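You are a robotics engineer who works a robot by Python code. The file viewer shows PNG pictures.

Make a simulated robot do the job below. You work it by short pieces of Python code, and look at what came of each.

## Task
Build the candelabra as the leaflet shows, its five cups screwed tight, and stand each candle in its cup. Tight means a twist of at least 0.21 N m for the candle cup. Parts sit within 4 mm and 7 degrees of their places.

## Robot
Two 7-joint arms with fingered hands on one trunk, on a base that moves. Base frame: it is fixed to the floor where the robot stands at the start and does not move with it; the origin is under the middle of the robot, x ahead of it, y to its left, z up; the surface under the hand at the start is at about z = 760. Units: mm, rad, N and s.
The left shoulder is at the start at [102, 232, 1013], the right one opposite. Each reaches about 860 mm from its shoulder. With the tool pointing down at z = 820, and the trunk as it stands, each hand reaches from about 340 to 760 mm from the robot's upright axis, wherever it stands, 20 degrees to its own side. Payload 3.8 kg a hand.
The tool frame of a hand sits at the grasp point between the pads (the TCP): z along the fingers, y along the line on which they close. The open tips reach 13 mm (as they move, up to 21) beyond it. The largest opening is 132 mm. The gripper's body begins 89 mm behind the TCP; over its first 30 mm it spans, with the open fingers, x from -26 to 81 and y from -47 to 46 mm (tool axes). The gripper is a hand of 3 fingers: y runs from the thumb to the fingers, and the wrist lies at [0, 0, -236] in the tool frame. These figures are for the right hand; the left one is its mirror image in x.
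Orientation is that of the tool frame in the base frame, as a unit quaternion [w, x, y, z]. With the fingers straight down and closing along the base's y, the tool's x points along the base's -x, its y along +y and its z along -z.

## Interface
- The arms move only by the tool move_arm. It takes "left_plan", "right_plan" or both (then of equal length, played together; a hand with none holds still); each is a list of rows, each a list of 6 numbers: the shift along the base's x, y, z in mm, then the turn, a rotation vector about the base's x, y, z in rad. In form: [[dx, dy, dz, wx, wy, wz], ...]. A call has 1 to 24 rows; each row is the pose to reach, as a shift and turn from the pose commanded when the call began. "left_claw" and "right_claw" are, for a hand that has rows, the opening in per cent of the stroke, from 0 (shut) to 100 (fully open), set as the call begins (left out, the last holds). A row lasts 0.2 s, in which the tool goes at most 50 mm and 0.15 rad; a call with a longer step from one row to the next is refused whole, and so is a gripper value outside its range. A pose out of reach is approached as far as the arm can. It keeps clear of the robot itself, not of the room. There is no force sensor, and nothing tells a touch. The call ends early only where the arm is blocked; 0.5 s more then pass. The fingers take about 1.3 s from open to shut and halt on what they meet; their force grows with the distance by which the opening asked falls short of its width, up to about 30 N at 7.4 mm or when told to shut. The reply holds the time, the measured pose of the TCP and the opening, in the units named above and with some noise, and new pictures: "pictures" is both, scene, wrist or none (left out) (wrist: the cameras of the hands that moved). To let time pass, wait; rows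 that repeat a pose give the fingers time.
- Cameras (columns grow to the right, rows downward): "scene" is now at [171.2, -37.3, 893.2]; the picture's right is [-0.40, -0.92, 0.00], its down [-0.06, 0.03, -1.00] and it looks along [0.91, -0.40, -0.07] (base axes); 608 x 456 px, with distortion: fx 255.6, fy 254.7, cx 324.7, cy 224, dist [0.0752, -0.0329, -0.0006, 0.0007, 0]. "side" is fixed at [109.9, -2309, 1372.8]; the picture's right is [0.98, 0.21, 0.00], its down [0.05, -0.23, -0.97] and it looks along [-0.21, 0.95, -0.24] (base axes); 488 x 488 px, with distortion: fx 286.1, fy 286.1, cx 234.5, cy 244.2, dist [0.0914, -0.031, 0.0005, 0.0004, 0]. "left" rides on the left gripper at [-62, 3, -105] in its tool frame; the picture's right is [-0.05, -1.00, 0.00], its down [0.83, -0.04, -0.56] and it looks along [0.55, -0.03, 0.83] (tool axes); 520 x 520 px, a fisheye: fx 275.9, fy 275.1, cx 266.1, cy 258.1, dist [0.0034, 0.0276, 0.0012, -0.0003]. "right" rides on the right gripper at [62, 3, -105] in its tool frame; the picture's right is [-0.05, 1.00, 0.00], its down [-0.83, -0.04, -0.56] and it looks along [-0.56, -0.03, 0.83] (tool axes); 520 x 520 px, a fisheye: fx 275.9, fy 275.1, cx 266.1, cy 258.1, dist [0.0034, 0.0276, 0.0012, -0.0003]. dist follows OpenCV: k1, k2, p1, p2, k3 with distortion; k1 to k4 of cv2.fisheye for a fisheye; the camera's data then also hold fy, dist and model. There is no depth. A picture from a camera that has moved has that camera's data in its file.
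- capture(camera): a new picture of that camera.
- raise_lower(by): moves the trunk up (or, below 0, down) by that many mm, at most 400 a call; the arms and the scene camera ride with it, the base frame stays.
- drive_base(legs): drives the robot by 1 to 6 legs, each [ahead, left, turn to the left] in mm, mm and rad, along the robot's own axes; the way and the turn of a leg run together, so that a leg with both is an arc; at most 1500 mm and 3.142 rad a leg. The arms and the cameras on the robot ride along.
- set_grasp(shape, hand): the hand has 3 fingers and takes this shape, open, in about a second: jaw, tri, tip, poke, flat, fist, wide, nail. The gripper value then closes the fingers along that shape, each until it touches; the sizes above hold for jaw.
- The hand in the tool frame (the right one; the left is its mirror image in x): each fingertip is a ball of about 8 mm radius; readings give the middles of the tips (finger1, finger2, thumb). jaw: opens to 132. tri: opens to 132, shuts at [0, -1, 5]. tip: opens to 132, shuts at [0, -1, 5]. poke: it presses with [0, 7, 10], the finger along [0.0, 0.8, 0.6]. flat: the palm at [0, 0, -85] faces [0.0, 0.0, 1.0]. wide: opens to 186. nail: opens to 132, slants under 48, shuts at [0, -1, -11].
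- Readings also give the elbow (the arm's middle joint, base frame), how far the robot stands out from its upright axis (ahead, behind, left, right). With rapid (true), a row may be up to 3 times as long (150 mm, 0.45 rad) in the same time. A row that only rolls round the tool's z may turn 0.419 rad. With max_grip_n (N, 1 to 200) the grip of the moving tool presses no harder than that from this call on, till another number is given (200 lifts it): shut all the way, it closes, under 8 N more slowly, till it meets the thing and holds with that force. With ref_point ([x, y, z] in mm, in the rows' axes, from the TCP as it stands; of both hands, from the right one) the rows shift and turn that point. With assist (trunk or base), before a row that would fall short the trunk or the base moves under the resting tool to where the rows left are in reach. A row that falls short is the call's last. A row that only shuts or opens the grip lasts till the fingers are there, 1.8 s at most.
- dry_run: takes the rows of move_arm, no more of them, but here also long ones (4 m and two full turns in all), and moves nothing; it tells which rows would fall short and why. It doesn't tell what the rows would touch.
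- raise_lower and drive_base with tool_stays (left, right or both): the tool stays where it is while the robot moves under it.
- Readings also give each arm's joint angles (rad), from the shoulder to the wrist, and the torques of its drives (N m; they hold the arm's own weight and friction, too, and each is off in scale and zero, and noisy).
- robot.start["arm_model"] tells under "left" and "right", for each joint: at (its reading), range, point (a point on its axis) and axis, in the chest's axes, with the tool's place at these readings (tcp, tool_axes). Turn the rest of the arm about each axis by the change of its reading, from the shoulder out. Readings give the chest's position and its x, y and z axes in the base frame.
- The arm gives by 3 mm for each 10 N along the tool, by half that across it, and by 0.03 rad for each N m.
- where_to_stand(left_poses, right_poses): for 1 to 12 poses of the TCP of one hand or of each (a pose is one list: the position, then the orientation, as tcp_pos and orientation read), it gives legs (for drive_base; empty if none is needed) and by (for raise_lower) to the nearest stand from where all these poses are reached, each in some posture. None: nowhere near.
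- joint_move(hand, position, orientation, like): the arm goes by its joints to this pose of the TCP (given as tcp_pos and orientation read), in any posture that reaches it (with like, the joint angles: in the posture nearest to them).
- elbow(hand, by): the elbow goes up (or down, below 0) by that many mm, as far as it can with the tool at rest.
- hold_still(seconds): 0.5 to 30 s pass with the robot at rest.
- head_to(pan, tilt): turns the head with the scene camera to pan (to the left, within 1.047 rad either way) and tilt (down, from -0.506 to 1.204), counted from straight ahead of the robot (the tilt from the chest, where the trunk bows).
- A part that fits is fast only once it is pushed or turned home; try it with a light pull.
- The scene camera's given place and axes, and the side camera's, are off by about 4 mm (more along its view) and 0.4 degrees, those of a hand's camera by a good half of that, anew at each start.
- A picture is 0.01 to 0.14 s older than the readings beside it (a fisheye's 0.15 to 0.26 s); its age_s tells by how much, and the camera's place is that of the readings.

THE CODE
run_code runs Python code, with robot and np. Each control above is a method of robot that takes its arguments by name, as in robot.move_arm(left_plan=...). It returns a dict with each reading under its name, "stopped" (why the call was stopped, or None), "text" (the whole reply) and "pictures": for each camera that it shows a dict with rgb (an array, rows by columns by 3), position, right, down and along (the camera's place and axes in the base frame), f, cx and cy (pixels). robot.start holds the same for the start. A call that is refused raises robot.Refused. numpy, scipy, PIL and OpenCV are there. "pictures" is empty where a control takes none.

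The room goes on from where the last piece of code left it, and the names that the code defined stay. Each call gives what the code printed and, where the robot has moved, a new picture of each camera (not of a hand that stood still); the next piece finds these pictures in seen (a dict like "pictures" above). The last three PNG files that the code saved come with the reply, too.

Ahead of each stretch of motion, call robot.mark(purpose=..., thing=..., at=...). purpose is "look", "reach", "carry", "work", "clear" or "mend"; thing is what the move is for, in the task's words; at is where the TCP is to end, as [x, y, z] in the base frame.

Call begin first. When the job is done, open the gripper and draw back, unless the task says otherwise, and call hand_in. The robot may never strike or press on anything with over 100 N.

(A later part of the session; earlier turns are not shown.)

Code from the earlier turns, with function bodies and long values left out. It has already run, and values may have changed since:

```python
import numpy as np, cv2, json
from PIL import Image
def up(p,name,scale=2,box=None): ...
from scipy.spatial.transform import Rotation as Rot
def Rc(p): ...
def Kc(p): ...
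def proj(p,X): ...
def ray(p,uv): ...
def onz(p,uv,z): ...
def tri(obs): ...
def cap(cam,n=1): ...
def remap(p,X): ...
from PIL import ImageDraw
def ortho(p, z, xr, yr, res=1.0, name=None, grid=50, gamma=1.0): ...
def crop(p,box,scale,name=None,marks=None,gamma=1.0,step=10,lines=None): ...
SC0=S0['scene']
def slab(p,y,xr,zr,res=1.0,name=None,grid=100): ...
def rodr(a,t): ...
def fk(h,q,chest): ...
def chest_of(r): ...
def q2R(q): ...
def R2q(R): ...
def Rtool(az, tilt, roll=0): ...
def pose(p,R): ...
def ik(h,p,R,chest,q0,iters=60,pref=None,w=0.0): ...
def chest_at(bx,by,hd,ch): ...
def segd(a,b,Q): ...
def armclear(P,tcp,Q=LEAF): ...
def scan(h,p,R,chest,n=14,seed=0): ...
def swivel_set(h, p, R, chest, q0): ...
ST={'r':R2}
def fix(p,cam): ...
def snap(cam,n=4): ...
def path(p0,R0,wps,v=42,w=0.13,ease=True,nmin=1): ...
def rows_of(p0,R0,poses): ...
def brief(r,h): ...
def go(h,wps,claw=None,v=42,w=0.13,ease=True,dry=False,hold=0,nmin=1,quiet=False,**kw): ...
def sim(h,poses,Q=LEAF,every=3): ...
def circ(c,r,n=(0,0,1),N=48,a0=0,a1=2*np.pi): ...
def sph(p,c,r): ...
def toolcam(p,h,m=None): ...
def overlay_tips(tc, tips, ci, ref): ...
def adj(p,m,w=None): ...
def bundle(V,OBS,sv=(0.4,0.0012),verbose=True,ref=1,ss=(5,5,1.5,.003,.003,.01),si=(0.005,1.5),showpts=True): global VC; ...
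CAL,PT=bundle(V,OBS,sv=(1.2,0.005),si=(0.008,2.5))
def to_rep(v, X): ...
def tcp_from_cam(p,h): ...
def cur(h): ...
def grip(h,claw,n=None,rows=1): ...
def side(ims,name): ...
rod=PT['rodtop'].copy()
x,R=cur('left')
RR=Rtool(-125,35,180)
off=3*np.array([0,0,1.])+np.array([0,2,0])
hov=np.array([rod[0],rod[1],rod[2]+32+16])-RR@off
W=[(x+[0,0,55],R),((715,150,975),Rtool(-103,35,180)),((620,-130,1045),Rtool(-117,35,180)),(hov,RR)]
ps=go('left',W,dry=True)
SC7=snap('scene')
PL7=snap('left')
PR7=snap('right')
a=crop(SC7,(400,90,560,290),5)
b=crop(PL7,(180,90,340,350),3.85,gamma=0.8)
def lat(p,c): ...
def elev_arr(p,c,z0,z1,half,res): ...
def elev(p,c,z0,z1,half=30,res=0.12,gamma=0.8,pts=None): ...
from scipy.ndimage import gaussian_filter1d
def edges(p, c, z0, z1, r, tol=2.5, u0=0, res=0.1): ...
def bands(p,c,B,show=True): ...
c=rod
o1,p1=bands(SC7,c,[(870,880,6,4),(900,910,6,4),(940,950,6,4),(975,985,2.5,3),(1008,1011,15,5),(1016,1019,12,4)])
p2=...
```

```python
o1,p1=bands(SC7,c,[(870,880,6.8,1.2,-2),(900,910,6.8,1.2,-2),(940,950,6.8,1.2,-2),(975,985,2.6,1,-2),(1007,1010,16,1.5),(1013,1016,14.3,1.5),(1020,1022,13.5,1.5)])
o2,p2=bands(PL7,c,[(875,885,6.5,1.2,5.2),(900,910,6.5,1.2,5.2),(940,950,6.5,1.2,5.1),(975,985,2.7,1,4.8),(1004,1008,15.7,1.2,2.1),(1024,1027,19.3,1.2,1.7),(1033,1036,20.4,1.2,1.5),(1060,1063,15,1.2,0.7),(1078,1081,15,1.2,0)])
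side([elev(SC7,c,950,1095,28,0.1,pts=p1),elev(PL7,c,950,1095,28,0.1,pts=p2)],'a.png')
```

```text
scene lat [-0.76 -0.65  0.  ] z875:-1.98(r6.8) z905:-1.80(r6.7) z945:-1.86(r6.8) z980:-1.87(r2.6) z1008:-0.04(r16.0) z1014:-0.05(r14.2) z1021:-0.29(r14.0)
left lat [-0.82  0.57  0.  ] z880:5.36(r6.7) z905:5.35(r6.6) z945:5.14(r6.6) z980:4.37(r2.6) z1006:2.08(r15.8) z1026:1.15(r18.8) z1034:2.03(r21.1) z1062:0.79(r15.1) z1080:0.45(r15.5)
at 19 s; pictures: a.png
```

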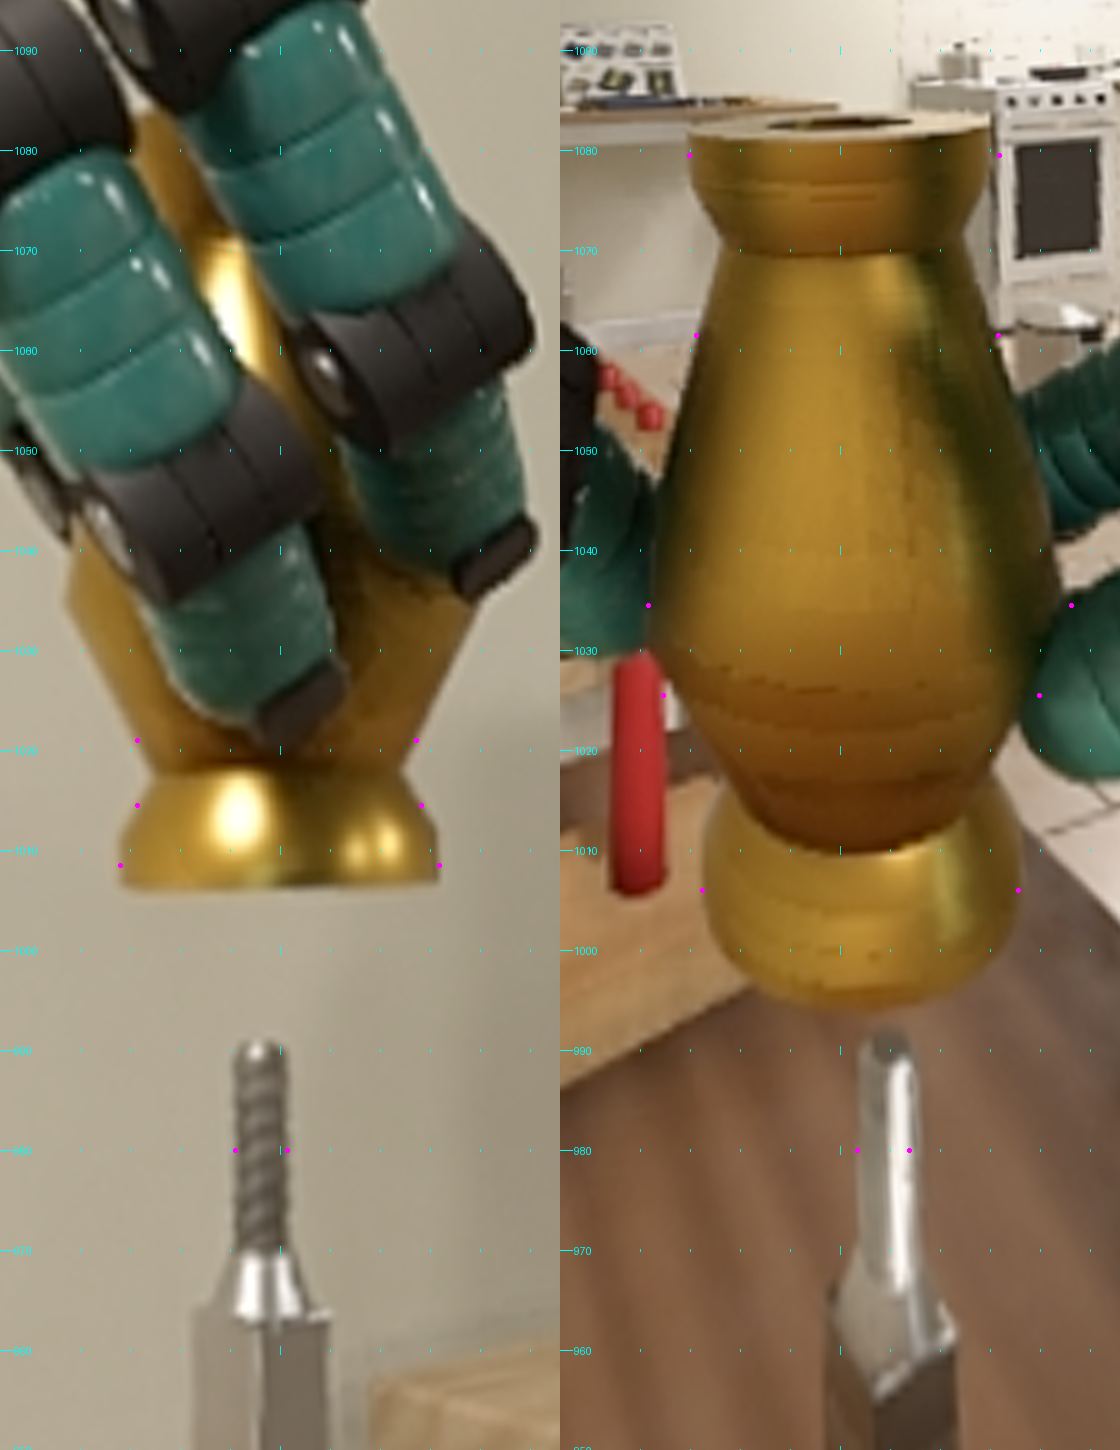

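```python
def solve2(pa,ea,pb,eb,c):
    A=np.array([lat(pa,c)[:2],lat(pb,c)[:2]]); return np.r_[np.linalg.solve(A,[ea,eb]),0]
def corr(h,pivot,d,lean=(0,0,0),yaw=0):
    x,R=cur(h); Q=Rot.from_rotvec(np.cross(np.array([lean[0],lean[1],1.]),[0,0,1.])+np.array([0,0,yaw])).as_matrix()
    return np.array(pivot)+Q@(x-np.array(pivot))+np.array(d),Q@R
d=solve2(SC7,-1.85,PL7,2.65,c); a=solve2(SC7,-0.020,PL7,-0.023,c); print(d,a)
x,R=corr('left',[c[0],c[1],1006],d,a)
r=go('left',[(x+[0,0,-10],R),(x+[0,0,-36],R)],v=13,ease=False)
SC8=snap('scene'); PL8=snap('left')
o1,p1=bands(SC8,c,[(870,880,6.8,1.2,-2),(900,910,6.8,1.2,-2),(940,950,6.8,1.2,-2),(971,974,16,1.5,-2),(977,980,14.3,1.5,-2)])
o2,p2=bands(PL8,c,[(875,885,6.5,1.2,5.2),(900,910,6.5,1.2,5.2),(940,950,6.5,1.2,5.1),(968,972,15.7,1.2,5),(1024,1027,15,1.2,4.7),(1042,1045,15,1.2,4.6)])
side([elev(SC8,c,915,1060,28,0.1,pts=p1),elev(PL8,c,915,1060,28,0.1,pts=p2)],'a.png')
```

```text
[-0.686  3.647  0.   ] [ 0.027 -0.001  0.   ]
left t 20.0 stop None tcp [ 503.1 -318.1 1005.3] z [-0.312 -0.471 -0.825] y [-0.816  0.578 -0.022] w 30.4 
   q [ 2.04  0.96 -1.37  1.92 -1.2   0.94  1.28] elb [660.9, 79.0, 1210.3] leafclear 92 tau [12.29, 1.69, 4.64, -1.05, -0.01, -0.85, -0.06]
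   NOTE ["left joints allow a turn about the tool's z of: [4.363, -3.142]"]
scene lat [-0.76 -0.65  0.  ] z875:-1.95(r6.8) z905:-1.70(r6.7) z945:-1.74(r6.8) z972:-1.84(r16.2) z978:-1.70(r13.9)
left lat [-0.84  0.54  0.  ] z880:3.84(r6.5) z905:3.82(r6.5) z945:3.69(r6.5) z970:4.37(r16.2) z1026:3.92(r14.8) z1044:4.71(r16.3)
at 20 s; pictures: scene, left, side, a.png
```

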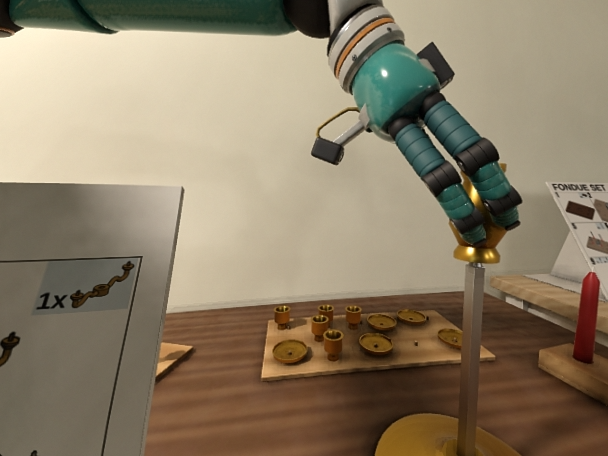

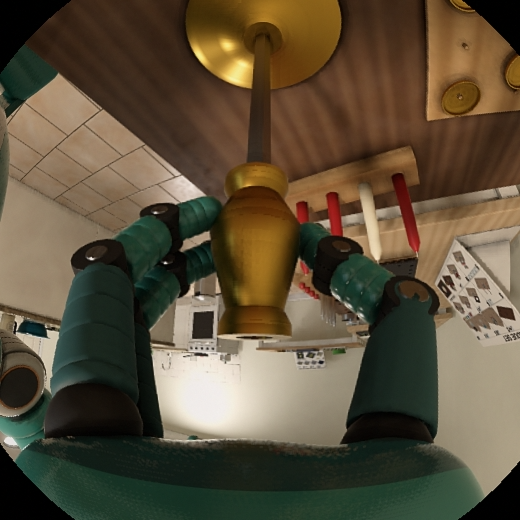

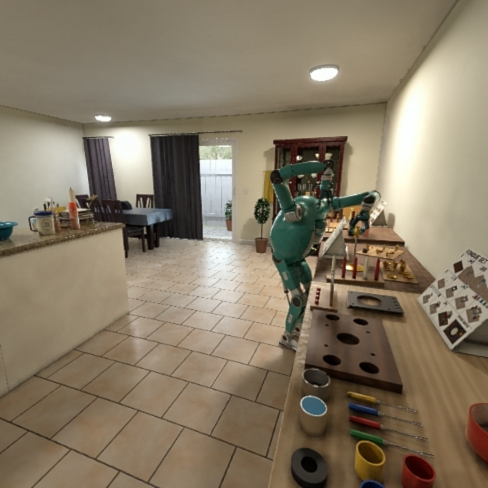

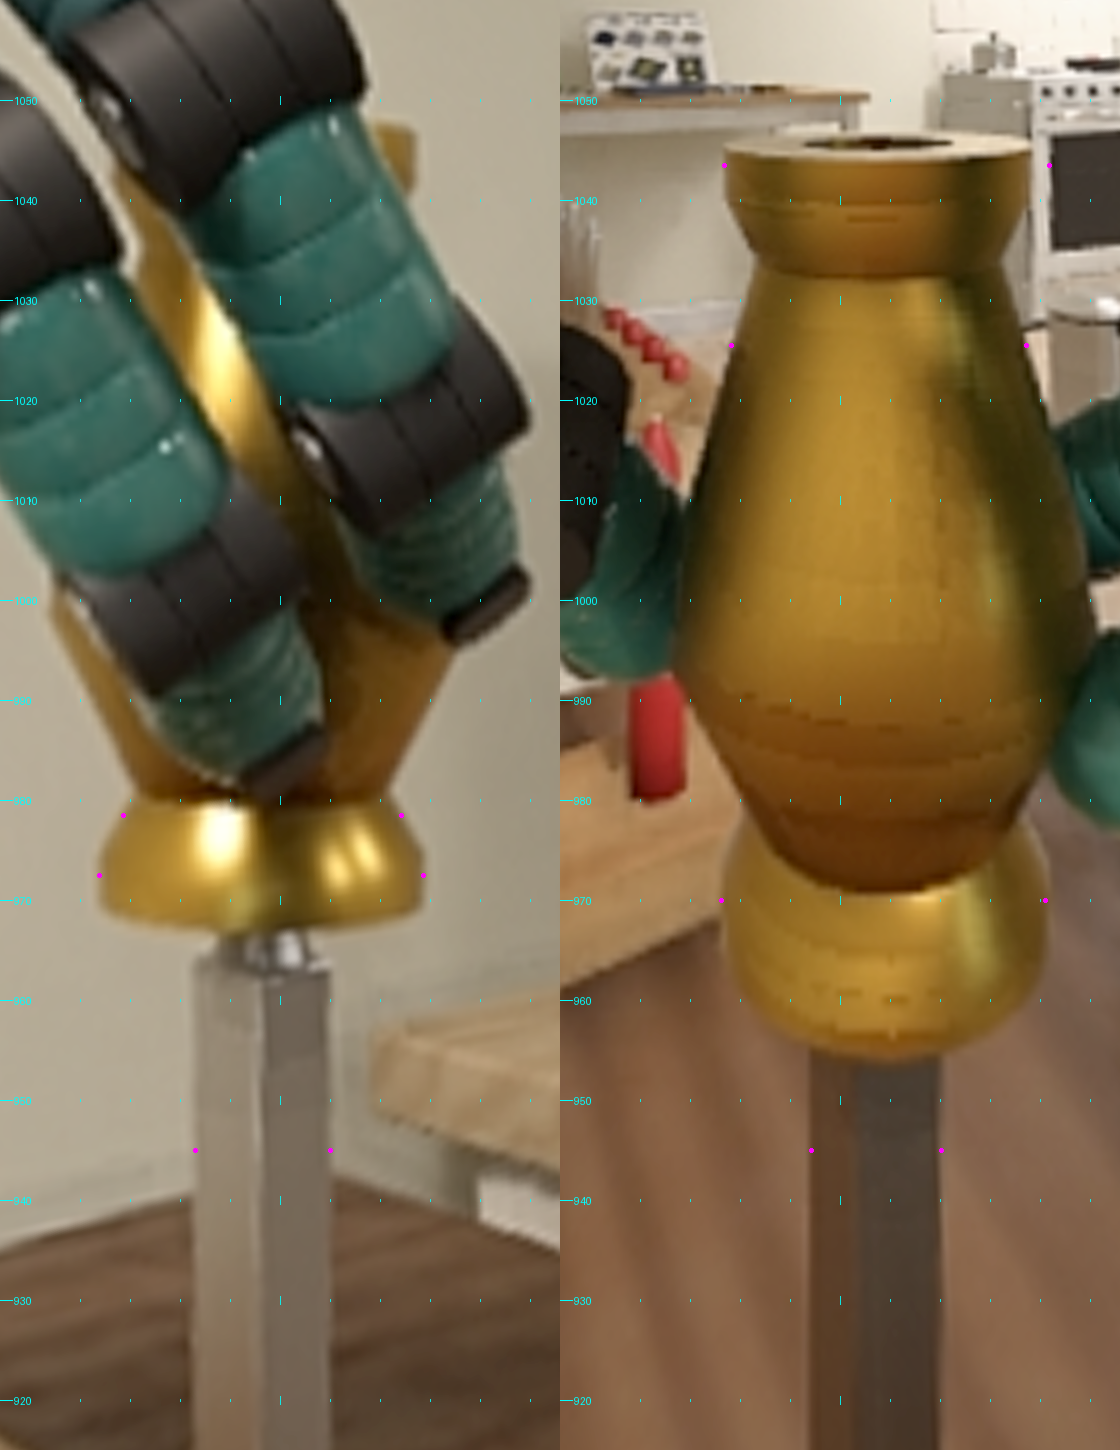

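```python
d=solve2(SC8,0.1,PL8,-0.8,c); a=solve2(SC8,0.0,PL8,-0.006,c)
x,R=corr('left',[c[0],c[1],970],d,a)
r=go('left',[(x+[0,0,-3],R),(x+[0,0,-13],R)],v=3.3,ease=False)
SC9=snap('scene'); PL9=snap('left')
z=-13
o1,p1=bands(SC9,c,[(870,880,6.8,1.2,-2),(900,910,6.8,1.2,-2),(935,945,6.8,1.2,-2),(971+z,974+z,16,1.5,-2),(977+z,980+z,14.3,1.5,-2)])
o2,p2=bands(PL9,c,[(875,885,6.5,1.5,3.8),(900,910,6.5,1.5,3.8),(930,940,6.5,1.5,3.8),(968+z,972+z,16,1.5,3.8),(1024+z,1027+z,15,1.5,3.8),(1042+z,1045+z,15.3,1,3.5)])
side([elev(SC9,c,915,1060,28,0.1,pts=p1),elev(PL9,c,915,1060,28,0.1,pts=p2)],'a.png')
```

```text
left t 21.1 stop None tcp [ 502.5 -319.1  992. ] z [-0.31  -0.467 -0.828] y [-0.817  0.577 -0.019] w 30.4 
   q [ 2.03  0.94 -1.4   1.92 -1.22  0.9   1.27] elb [657.7, 76.6, 1204.2] leafclear 92 tau [12.55, 1.83, 4.64, -0.9, -0.24, -1.1, 0.01]
   NOTE ["left joints allow a turn about the tool's z of: [4.363, -3.142]"]
scene lat [-0.76 -0.65  0.  ] z875:-2.08(r6.9) z905:-1.76(r6.8) z940:-1.84(r6.9) z960:-1.36(r16.2) z966:-1.19(r13.7)
left lat [-0.83  0.55  0.  ] z880:4.03(r6.6) z905:4.11(r6.8) z935:3.95(r6.7) z957:3.45(r16.5) z1012:2.57(r14.8) z1030:3.43(r16.2)
at 21 s; pictures: scene, left, side, a.png
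```

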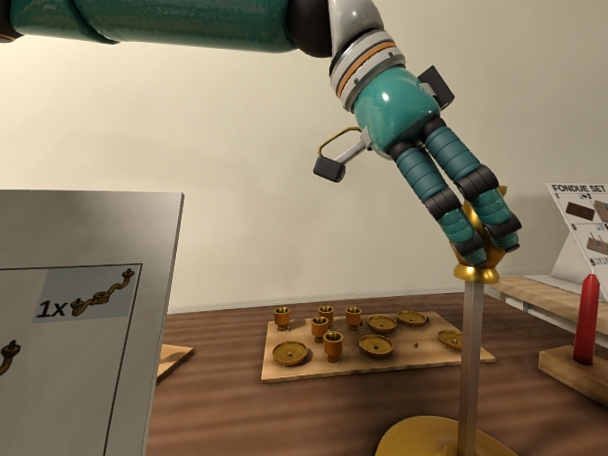

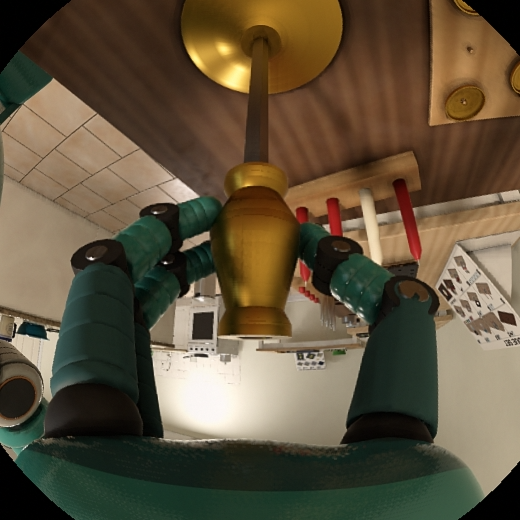

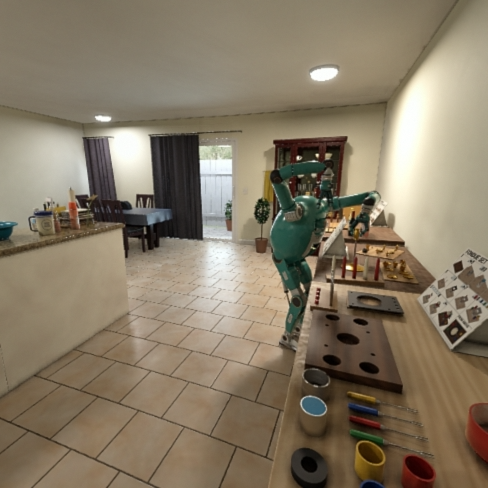

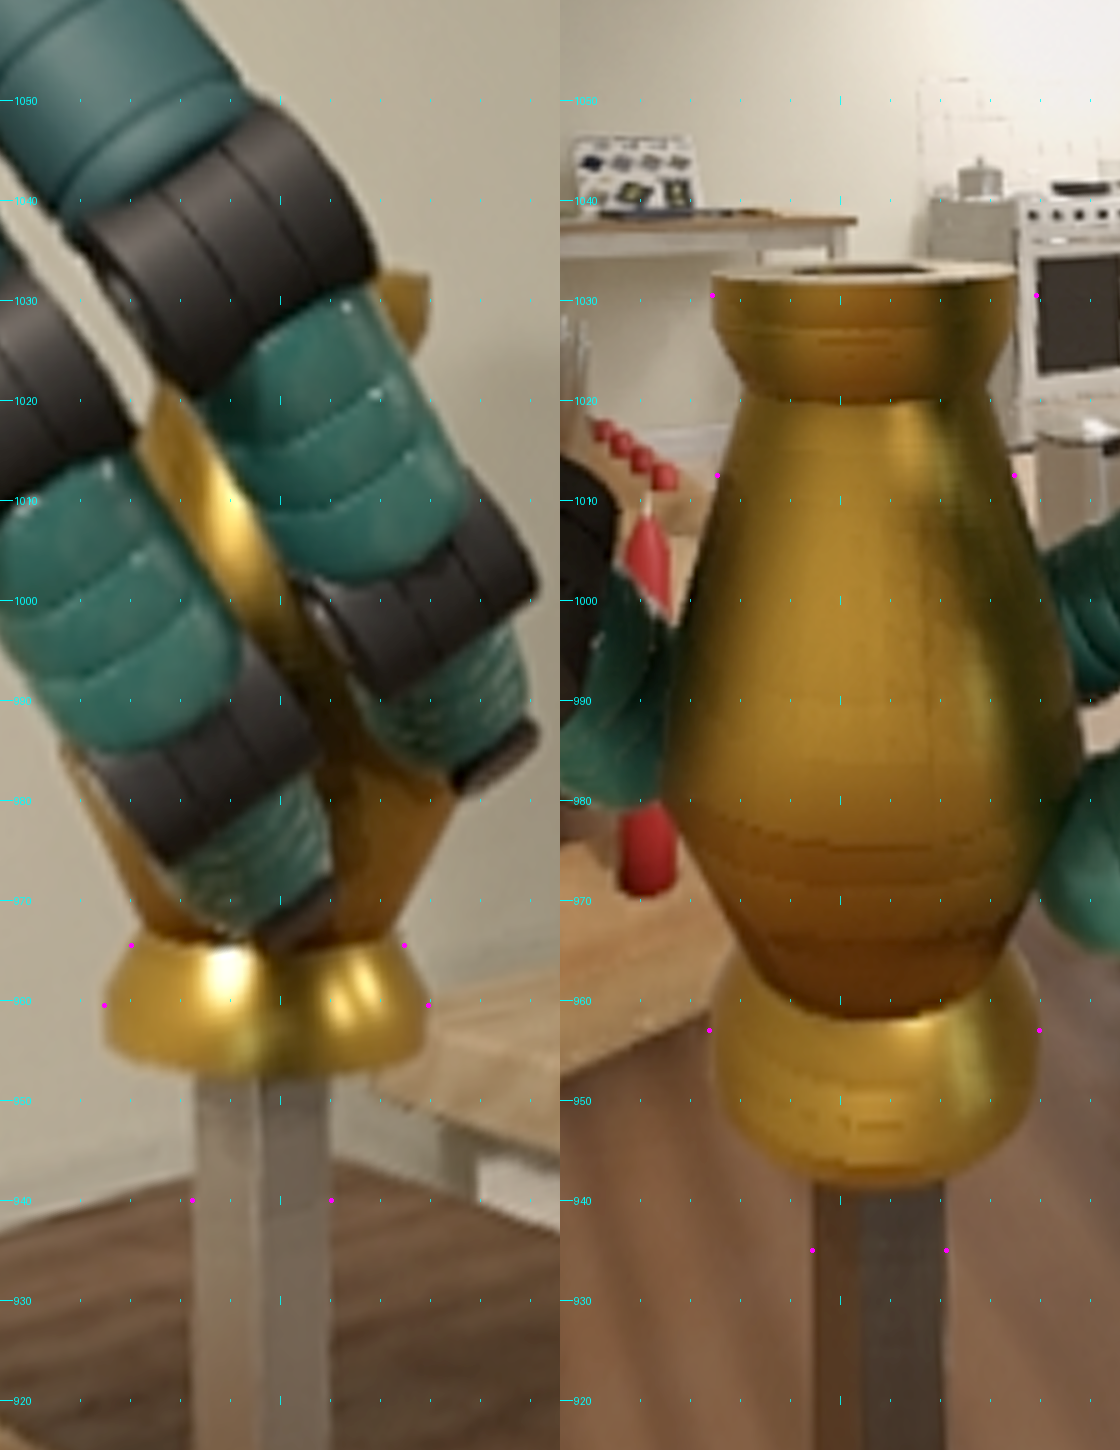

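```python
d=solve2(SC9,-0.7,PL9,0.7,c); a=solve2(SC9,0.008,PL9,-0.010,c)
x,R=corr('left',[c[0],c[1],990],d,a)
r=go('left',[(x+[0,0,-10],R),(x+[0,0,-100],R)],v=16)
SC10=snap('scene'); PL10=snap('left')
z=-113
o1,p1=bands(SC10,c,[(825,835,6.8,1.5,-2),(971+z,974+z,16,1.5,-2),(977+z,980+z,14.3,1.5,-2)])
o2,p2=bands(PL10,c,[(815,830,6.5,1.8,3.8),(968+z,972+z,16,1.8,3.8),(1024+z,1027+z,15,1.8,3.8),(1042+z,1045+z,15.3,1.5,3.5),(945,955,6.5,1.8,3.8)])
side([elev(SC10,c,780,1000,40,0.18,pts=p1),elev(PL10,c,780,1000,40,0.18,pts=p2)],'a.png')
```

```text
left t 23.0 stop None tcp [ 503.  -317.2  893.4] z [-0.305 -0.488 -0.818] y [-0.819  0.573 -0.038] w 30.6 
   q [ 1.87  0.9  -1.51  1.95 -1.45  0.73  1.31] elb [668.8, 75.6, 1155.7] leafclear 72 tau [13.08, 2.5, 4.78, 0.73, -0.14, -0.99, 0.05]
   NOTE ["left joints allow a turn about the tool's z of: [4.189, -3.665]"]
scene lat [-0.76 -0.65  0.  ] z830:-1.89(r6.9) z860:-2.22(r17.3) z866:-2.53(r14.3)
left lat [-0.85  0.53  0.  ] z822:4.77(r6.5) z857:5.24(r16.4) z912:5.01(r15.1) z930:4.96(r15.2) z950:4.53(r6.5)
at 23 s; pictures: scene, left, side, a.png
```

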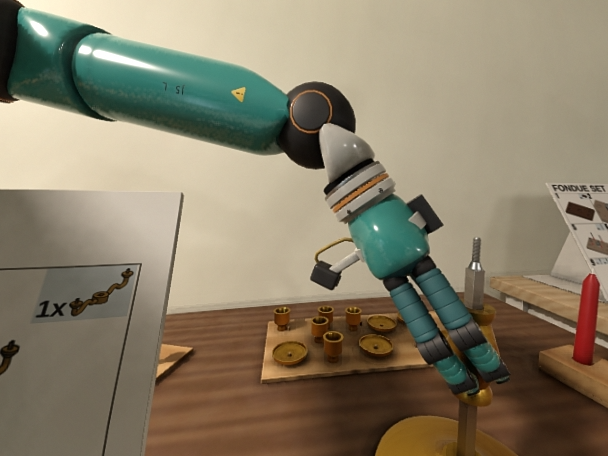

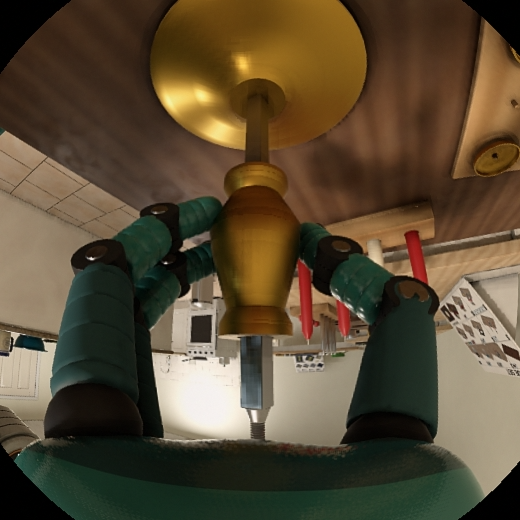

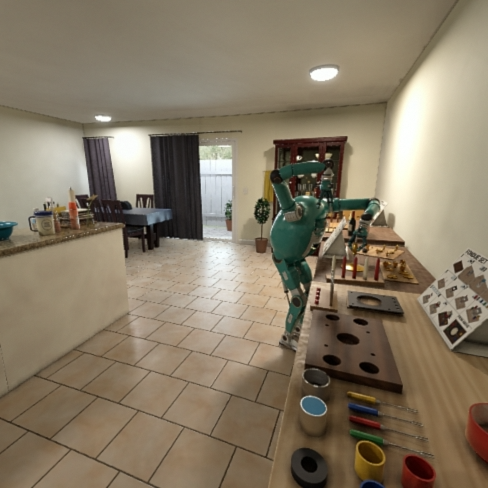

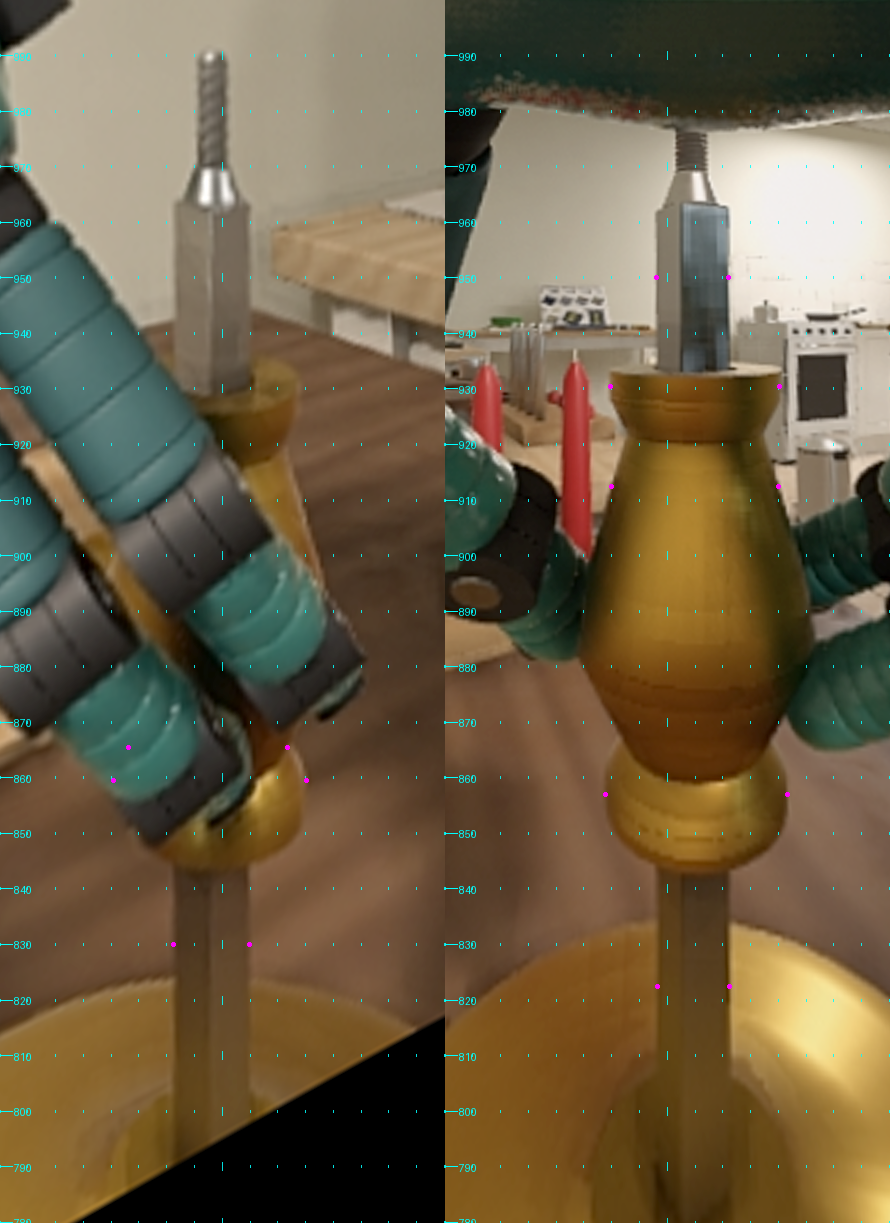

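```python
cc=np.r_[c[:2],0]+solve2(SC10,-1.9,PL10,4.7,c)
L=[(circ([cc[0],cc[1],792],16),0),(circ([cc[0],cc[1],857.3],16),0),(circ([cc[0],cc[1],933.3],15.2),0),(circ([cc[0],cc[1],765],77),1)]
crop(PL10,(140,0,380,200),6,'a.png',lines=L,gamma=0.7)
print(cc)
```

```text
[ 500.01  -316.597    0.   ]
at 23 s; pictures: a.png
```

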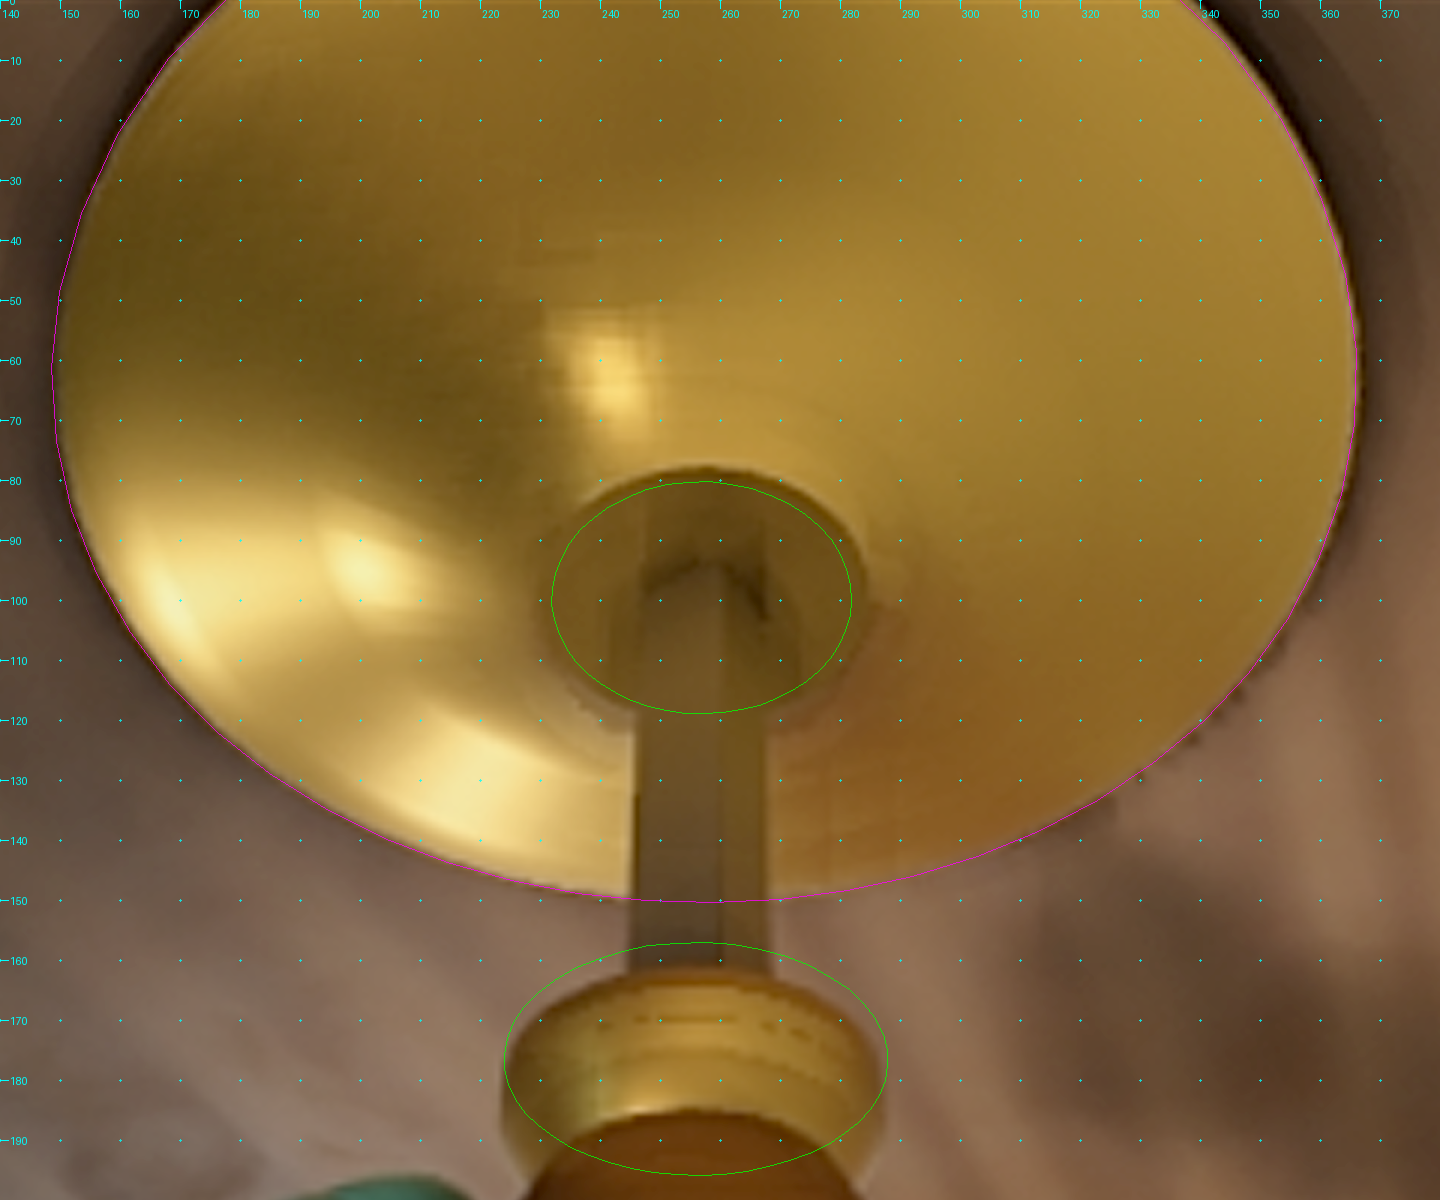

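```python
xs,Rs=tcp_from_cam(PL8,'left')
def toolslab(p,x,R,y,xr,zr,res=0.25,name=None):
    X=np.arange(xr[0],xr[1],res); Z=np.arange(zr[0],zr[1],res); gx,gz=np.meshgrid(X,Z)
    im=Image.fromarray(remap(p,np.stack([gx,np.full_like(gx,y,dtype=float),gz],-1)@R.T+x)); d=ImageDraw.Draw(im,'RGBA')
    for a in np.arange(np.ceil(xr[0]/10)*10,xr[1],10):
        c_=(a-xr[0])/res; d.line([(c_,0),(c_,im.height)],fill=(0,255,255,50)); d.text((c_+2,2),str(int(a)),fill=(255,0,0,255))
    for a in np.arange(np.ceil(zr[0]/10)*10,zr[1],10):
        r_=(a-zr[0])/res; d.line([(0,r_),(im.width,r_)],fill=(0,255,255,50)); d.text((2,r_),str(int(a)),fill=(255,0,0,255))
    return im
xs2,Rs2=tcp_from_cam(PL10,'left')
side([toolslab(SC8,xs,Rs,0,(-100,80),(-200,30)),toolslab(SC10,xs2,Rs2,0,(-100,80),(-200,30))],'b.png')
print((SC8['position']-xs)@Rs,(SC10['position']-xs2)@Rs2)
x,R=cur('left')
r=go('left',[(x+[0,0,-67],R)],v=17)
PL11=snap('left')
crop(PL11,(160,100,360,440),3.5,'a.png',gamma=0.7,lines=[(circ([cc[0],cc[1],792],18),0)])
```

```text
[-35.223 240.406 -49.24 ] [  32.566  234.094 -147.552]
left t 24.4 stop None tcp [ 502.9 -317.4  828.5] z [-0.307 -0.491 -0.815] y [-0.818  0.575 -0.038] w 30.6 
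   q [ 1.78  0.84 -1.59  1.9  -1.57  0.64  1.31] elb [665.8, 64.3, 1119.5] leafclear 56 tau [10.99, 2.03, 2.82, 0.98, -0.24, -0.31, 0.03]
   NOTE ["left joints allow a turn about the tool's z of: [4.189, -4.014]"]
at 24 s; pictures: scene, left, side, b.png, a.png
```

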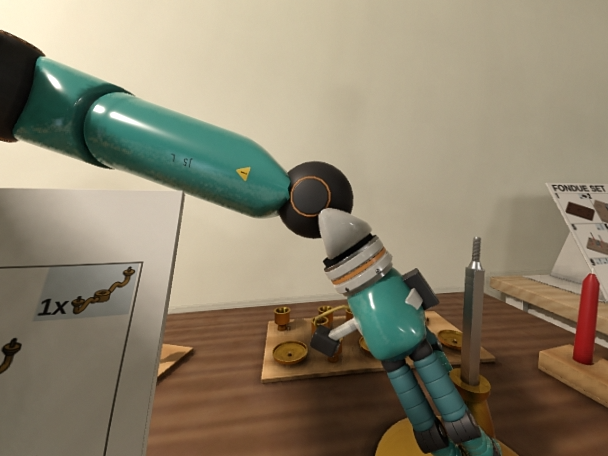

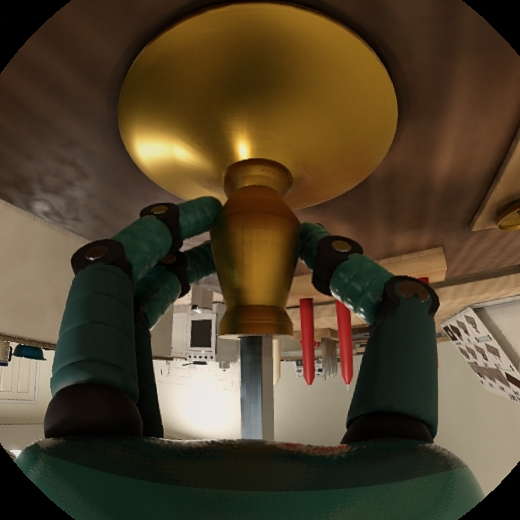

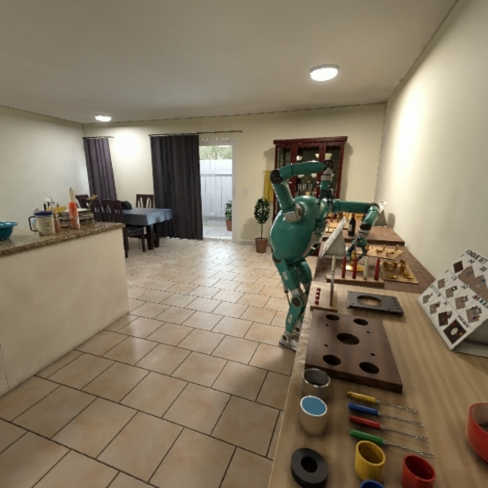

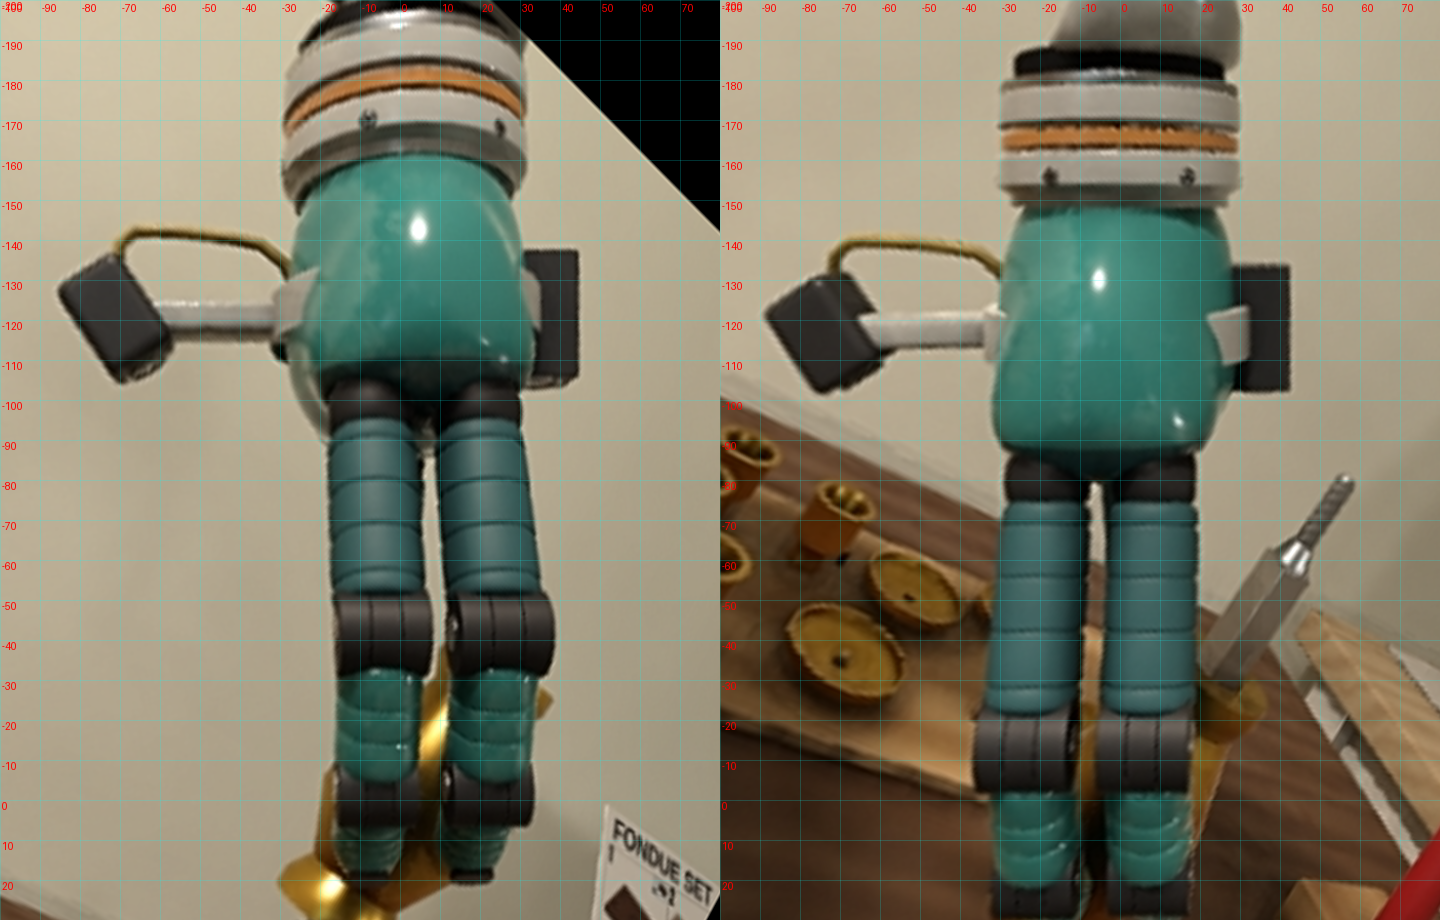

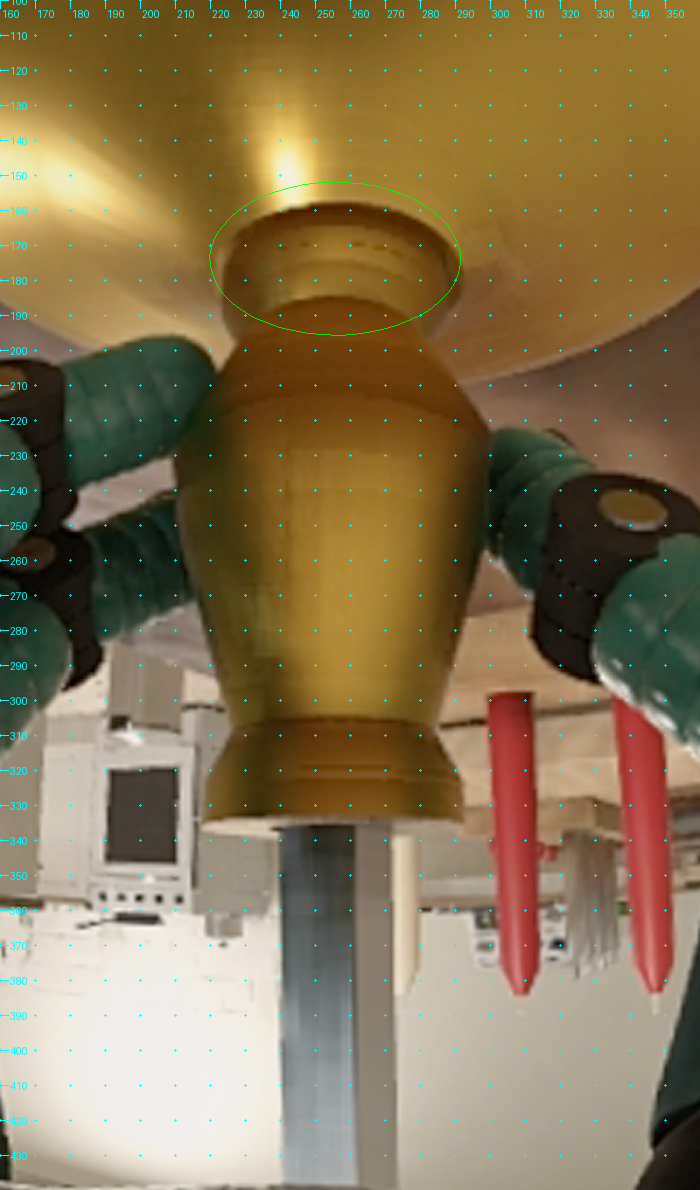

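```python
import matplotlib; matplotlib.use('Agg'); import matplotlib.pyplot as plt
fig,ax=plt.subplots(2,3,figsize=(18,10))
for a_,(p,z0,z1,nm) in zip(ax.ravel(),[(PL11,872,900,'PL11'),(PL10,938,958,'PL10'),(PL7,900,950,'PL7'),(SC7,930,958,'SC7'),(SC7,870,900,'SC7lo'),(fix(SC0,'scene'),860,940,'SC0')]):
    im,us,zs=elev_arr(p,cc,z0,z1,12,0.05); f=im.astype(float).mean(0)
    for k,col in enumerate('rgb'): a_.plot(us,f[:,k],col)
    d=p['position'][:2]-cc[:2]; a_.set_title(nm+' az to cam %.1f dist %.0f'%(np.degrees(np.arctan2(d[1],d[0])),np.linalg.norm(d))); a_.set_xticks(range(-12,13)); a_.grid()
plt.tight_layout(); plt.savefig('a.png',dpi=90); plt.close()
side([ortho(PL7,963.5,(cc[0]-16,cc[0]+16),(cc[1]-16,cc[1]+16),0.04,grid=5,gamma=0.7),ortho(PL10,792,(cc[0]-16,cc[0]+16),(cc[1]-16,cc[1]+16),0.04,grid=5,gamma=0.6)],'b.png')
```

```text
Traceback (most recent call last):
  File "code37", line 2, in <module>
    import matplotlib; matplotlib.use('Agg'); import matplotlib.pyplot as plt
    ^^^^^^^^^^^^^^^^^
ModuleNotFoundError: No module named 'matplotlib'
at 24 s; pictures: none, as the robot has not moved
```

```python
rows=[]
for (p,z0,z1,nm) in [(PL11,872,900,'PL11'),(PL10,938,958,'PL10'),(PL7,900,950,'PL7'),(SC7,930,958,'SC7'),(SC7,870,900,'SC7lo'),(fix(SC0,'scene'),860,940,'SC0')]:
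    im,us,zs=elev_arr(p,cc,z0,z1,12,0.05); f=im.astype(float).mean(0); f=(f-f.min())/(f.max()-f.min())*255
    I=Image.fromarray(np.repeat(np.repeat(f[None],150,0),3,1).astype(np.uint8)); D=ImageDraw.Draw(I)
    g=f.mean(1); D.line([(3*i,148-g[i]*0.55) for i in range(len(g))],fill=(255,0,0))
    for u in range(-11,12): D.line([((u+12)*60,0),((u+12)*60,8)],fill=(0,255,255)); D.text(((u+12)*60+2,8),str(u),fill=(0,255,255))
    d=p['position'][:2]-cc[:2]; D.text((5,30),nm+' az %.1f dist %.0f'%(np.degrees(np.arctan2(d[1],d[0])),np.linalg.norm(d)),fill=(0,255,0)); rows.append(np.array(I))
Image.fromarray(np.vstack(rows)).save('a.png')
side([ortho(PL7,963.5,(cc[0]-16,cc[0]+16),(cc[1]-16,cc[1]+16),0.04,grid=5,gamma=0.7),ortho(PL10,792,(cc[0]-16,cc[0]+16),(cc[1]-16,cc[1]+16),0.04,grid=5,gamma=0.6)],'b.png')
```

```text
at 24 s; pictures: a.png, b.png
```

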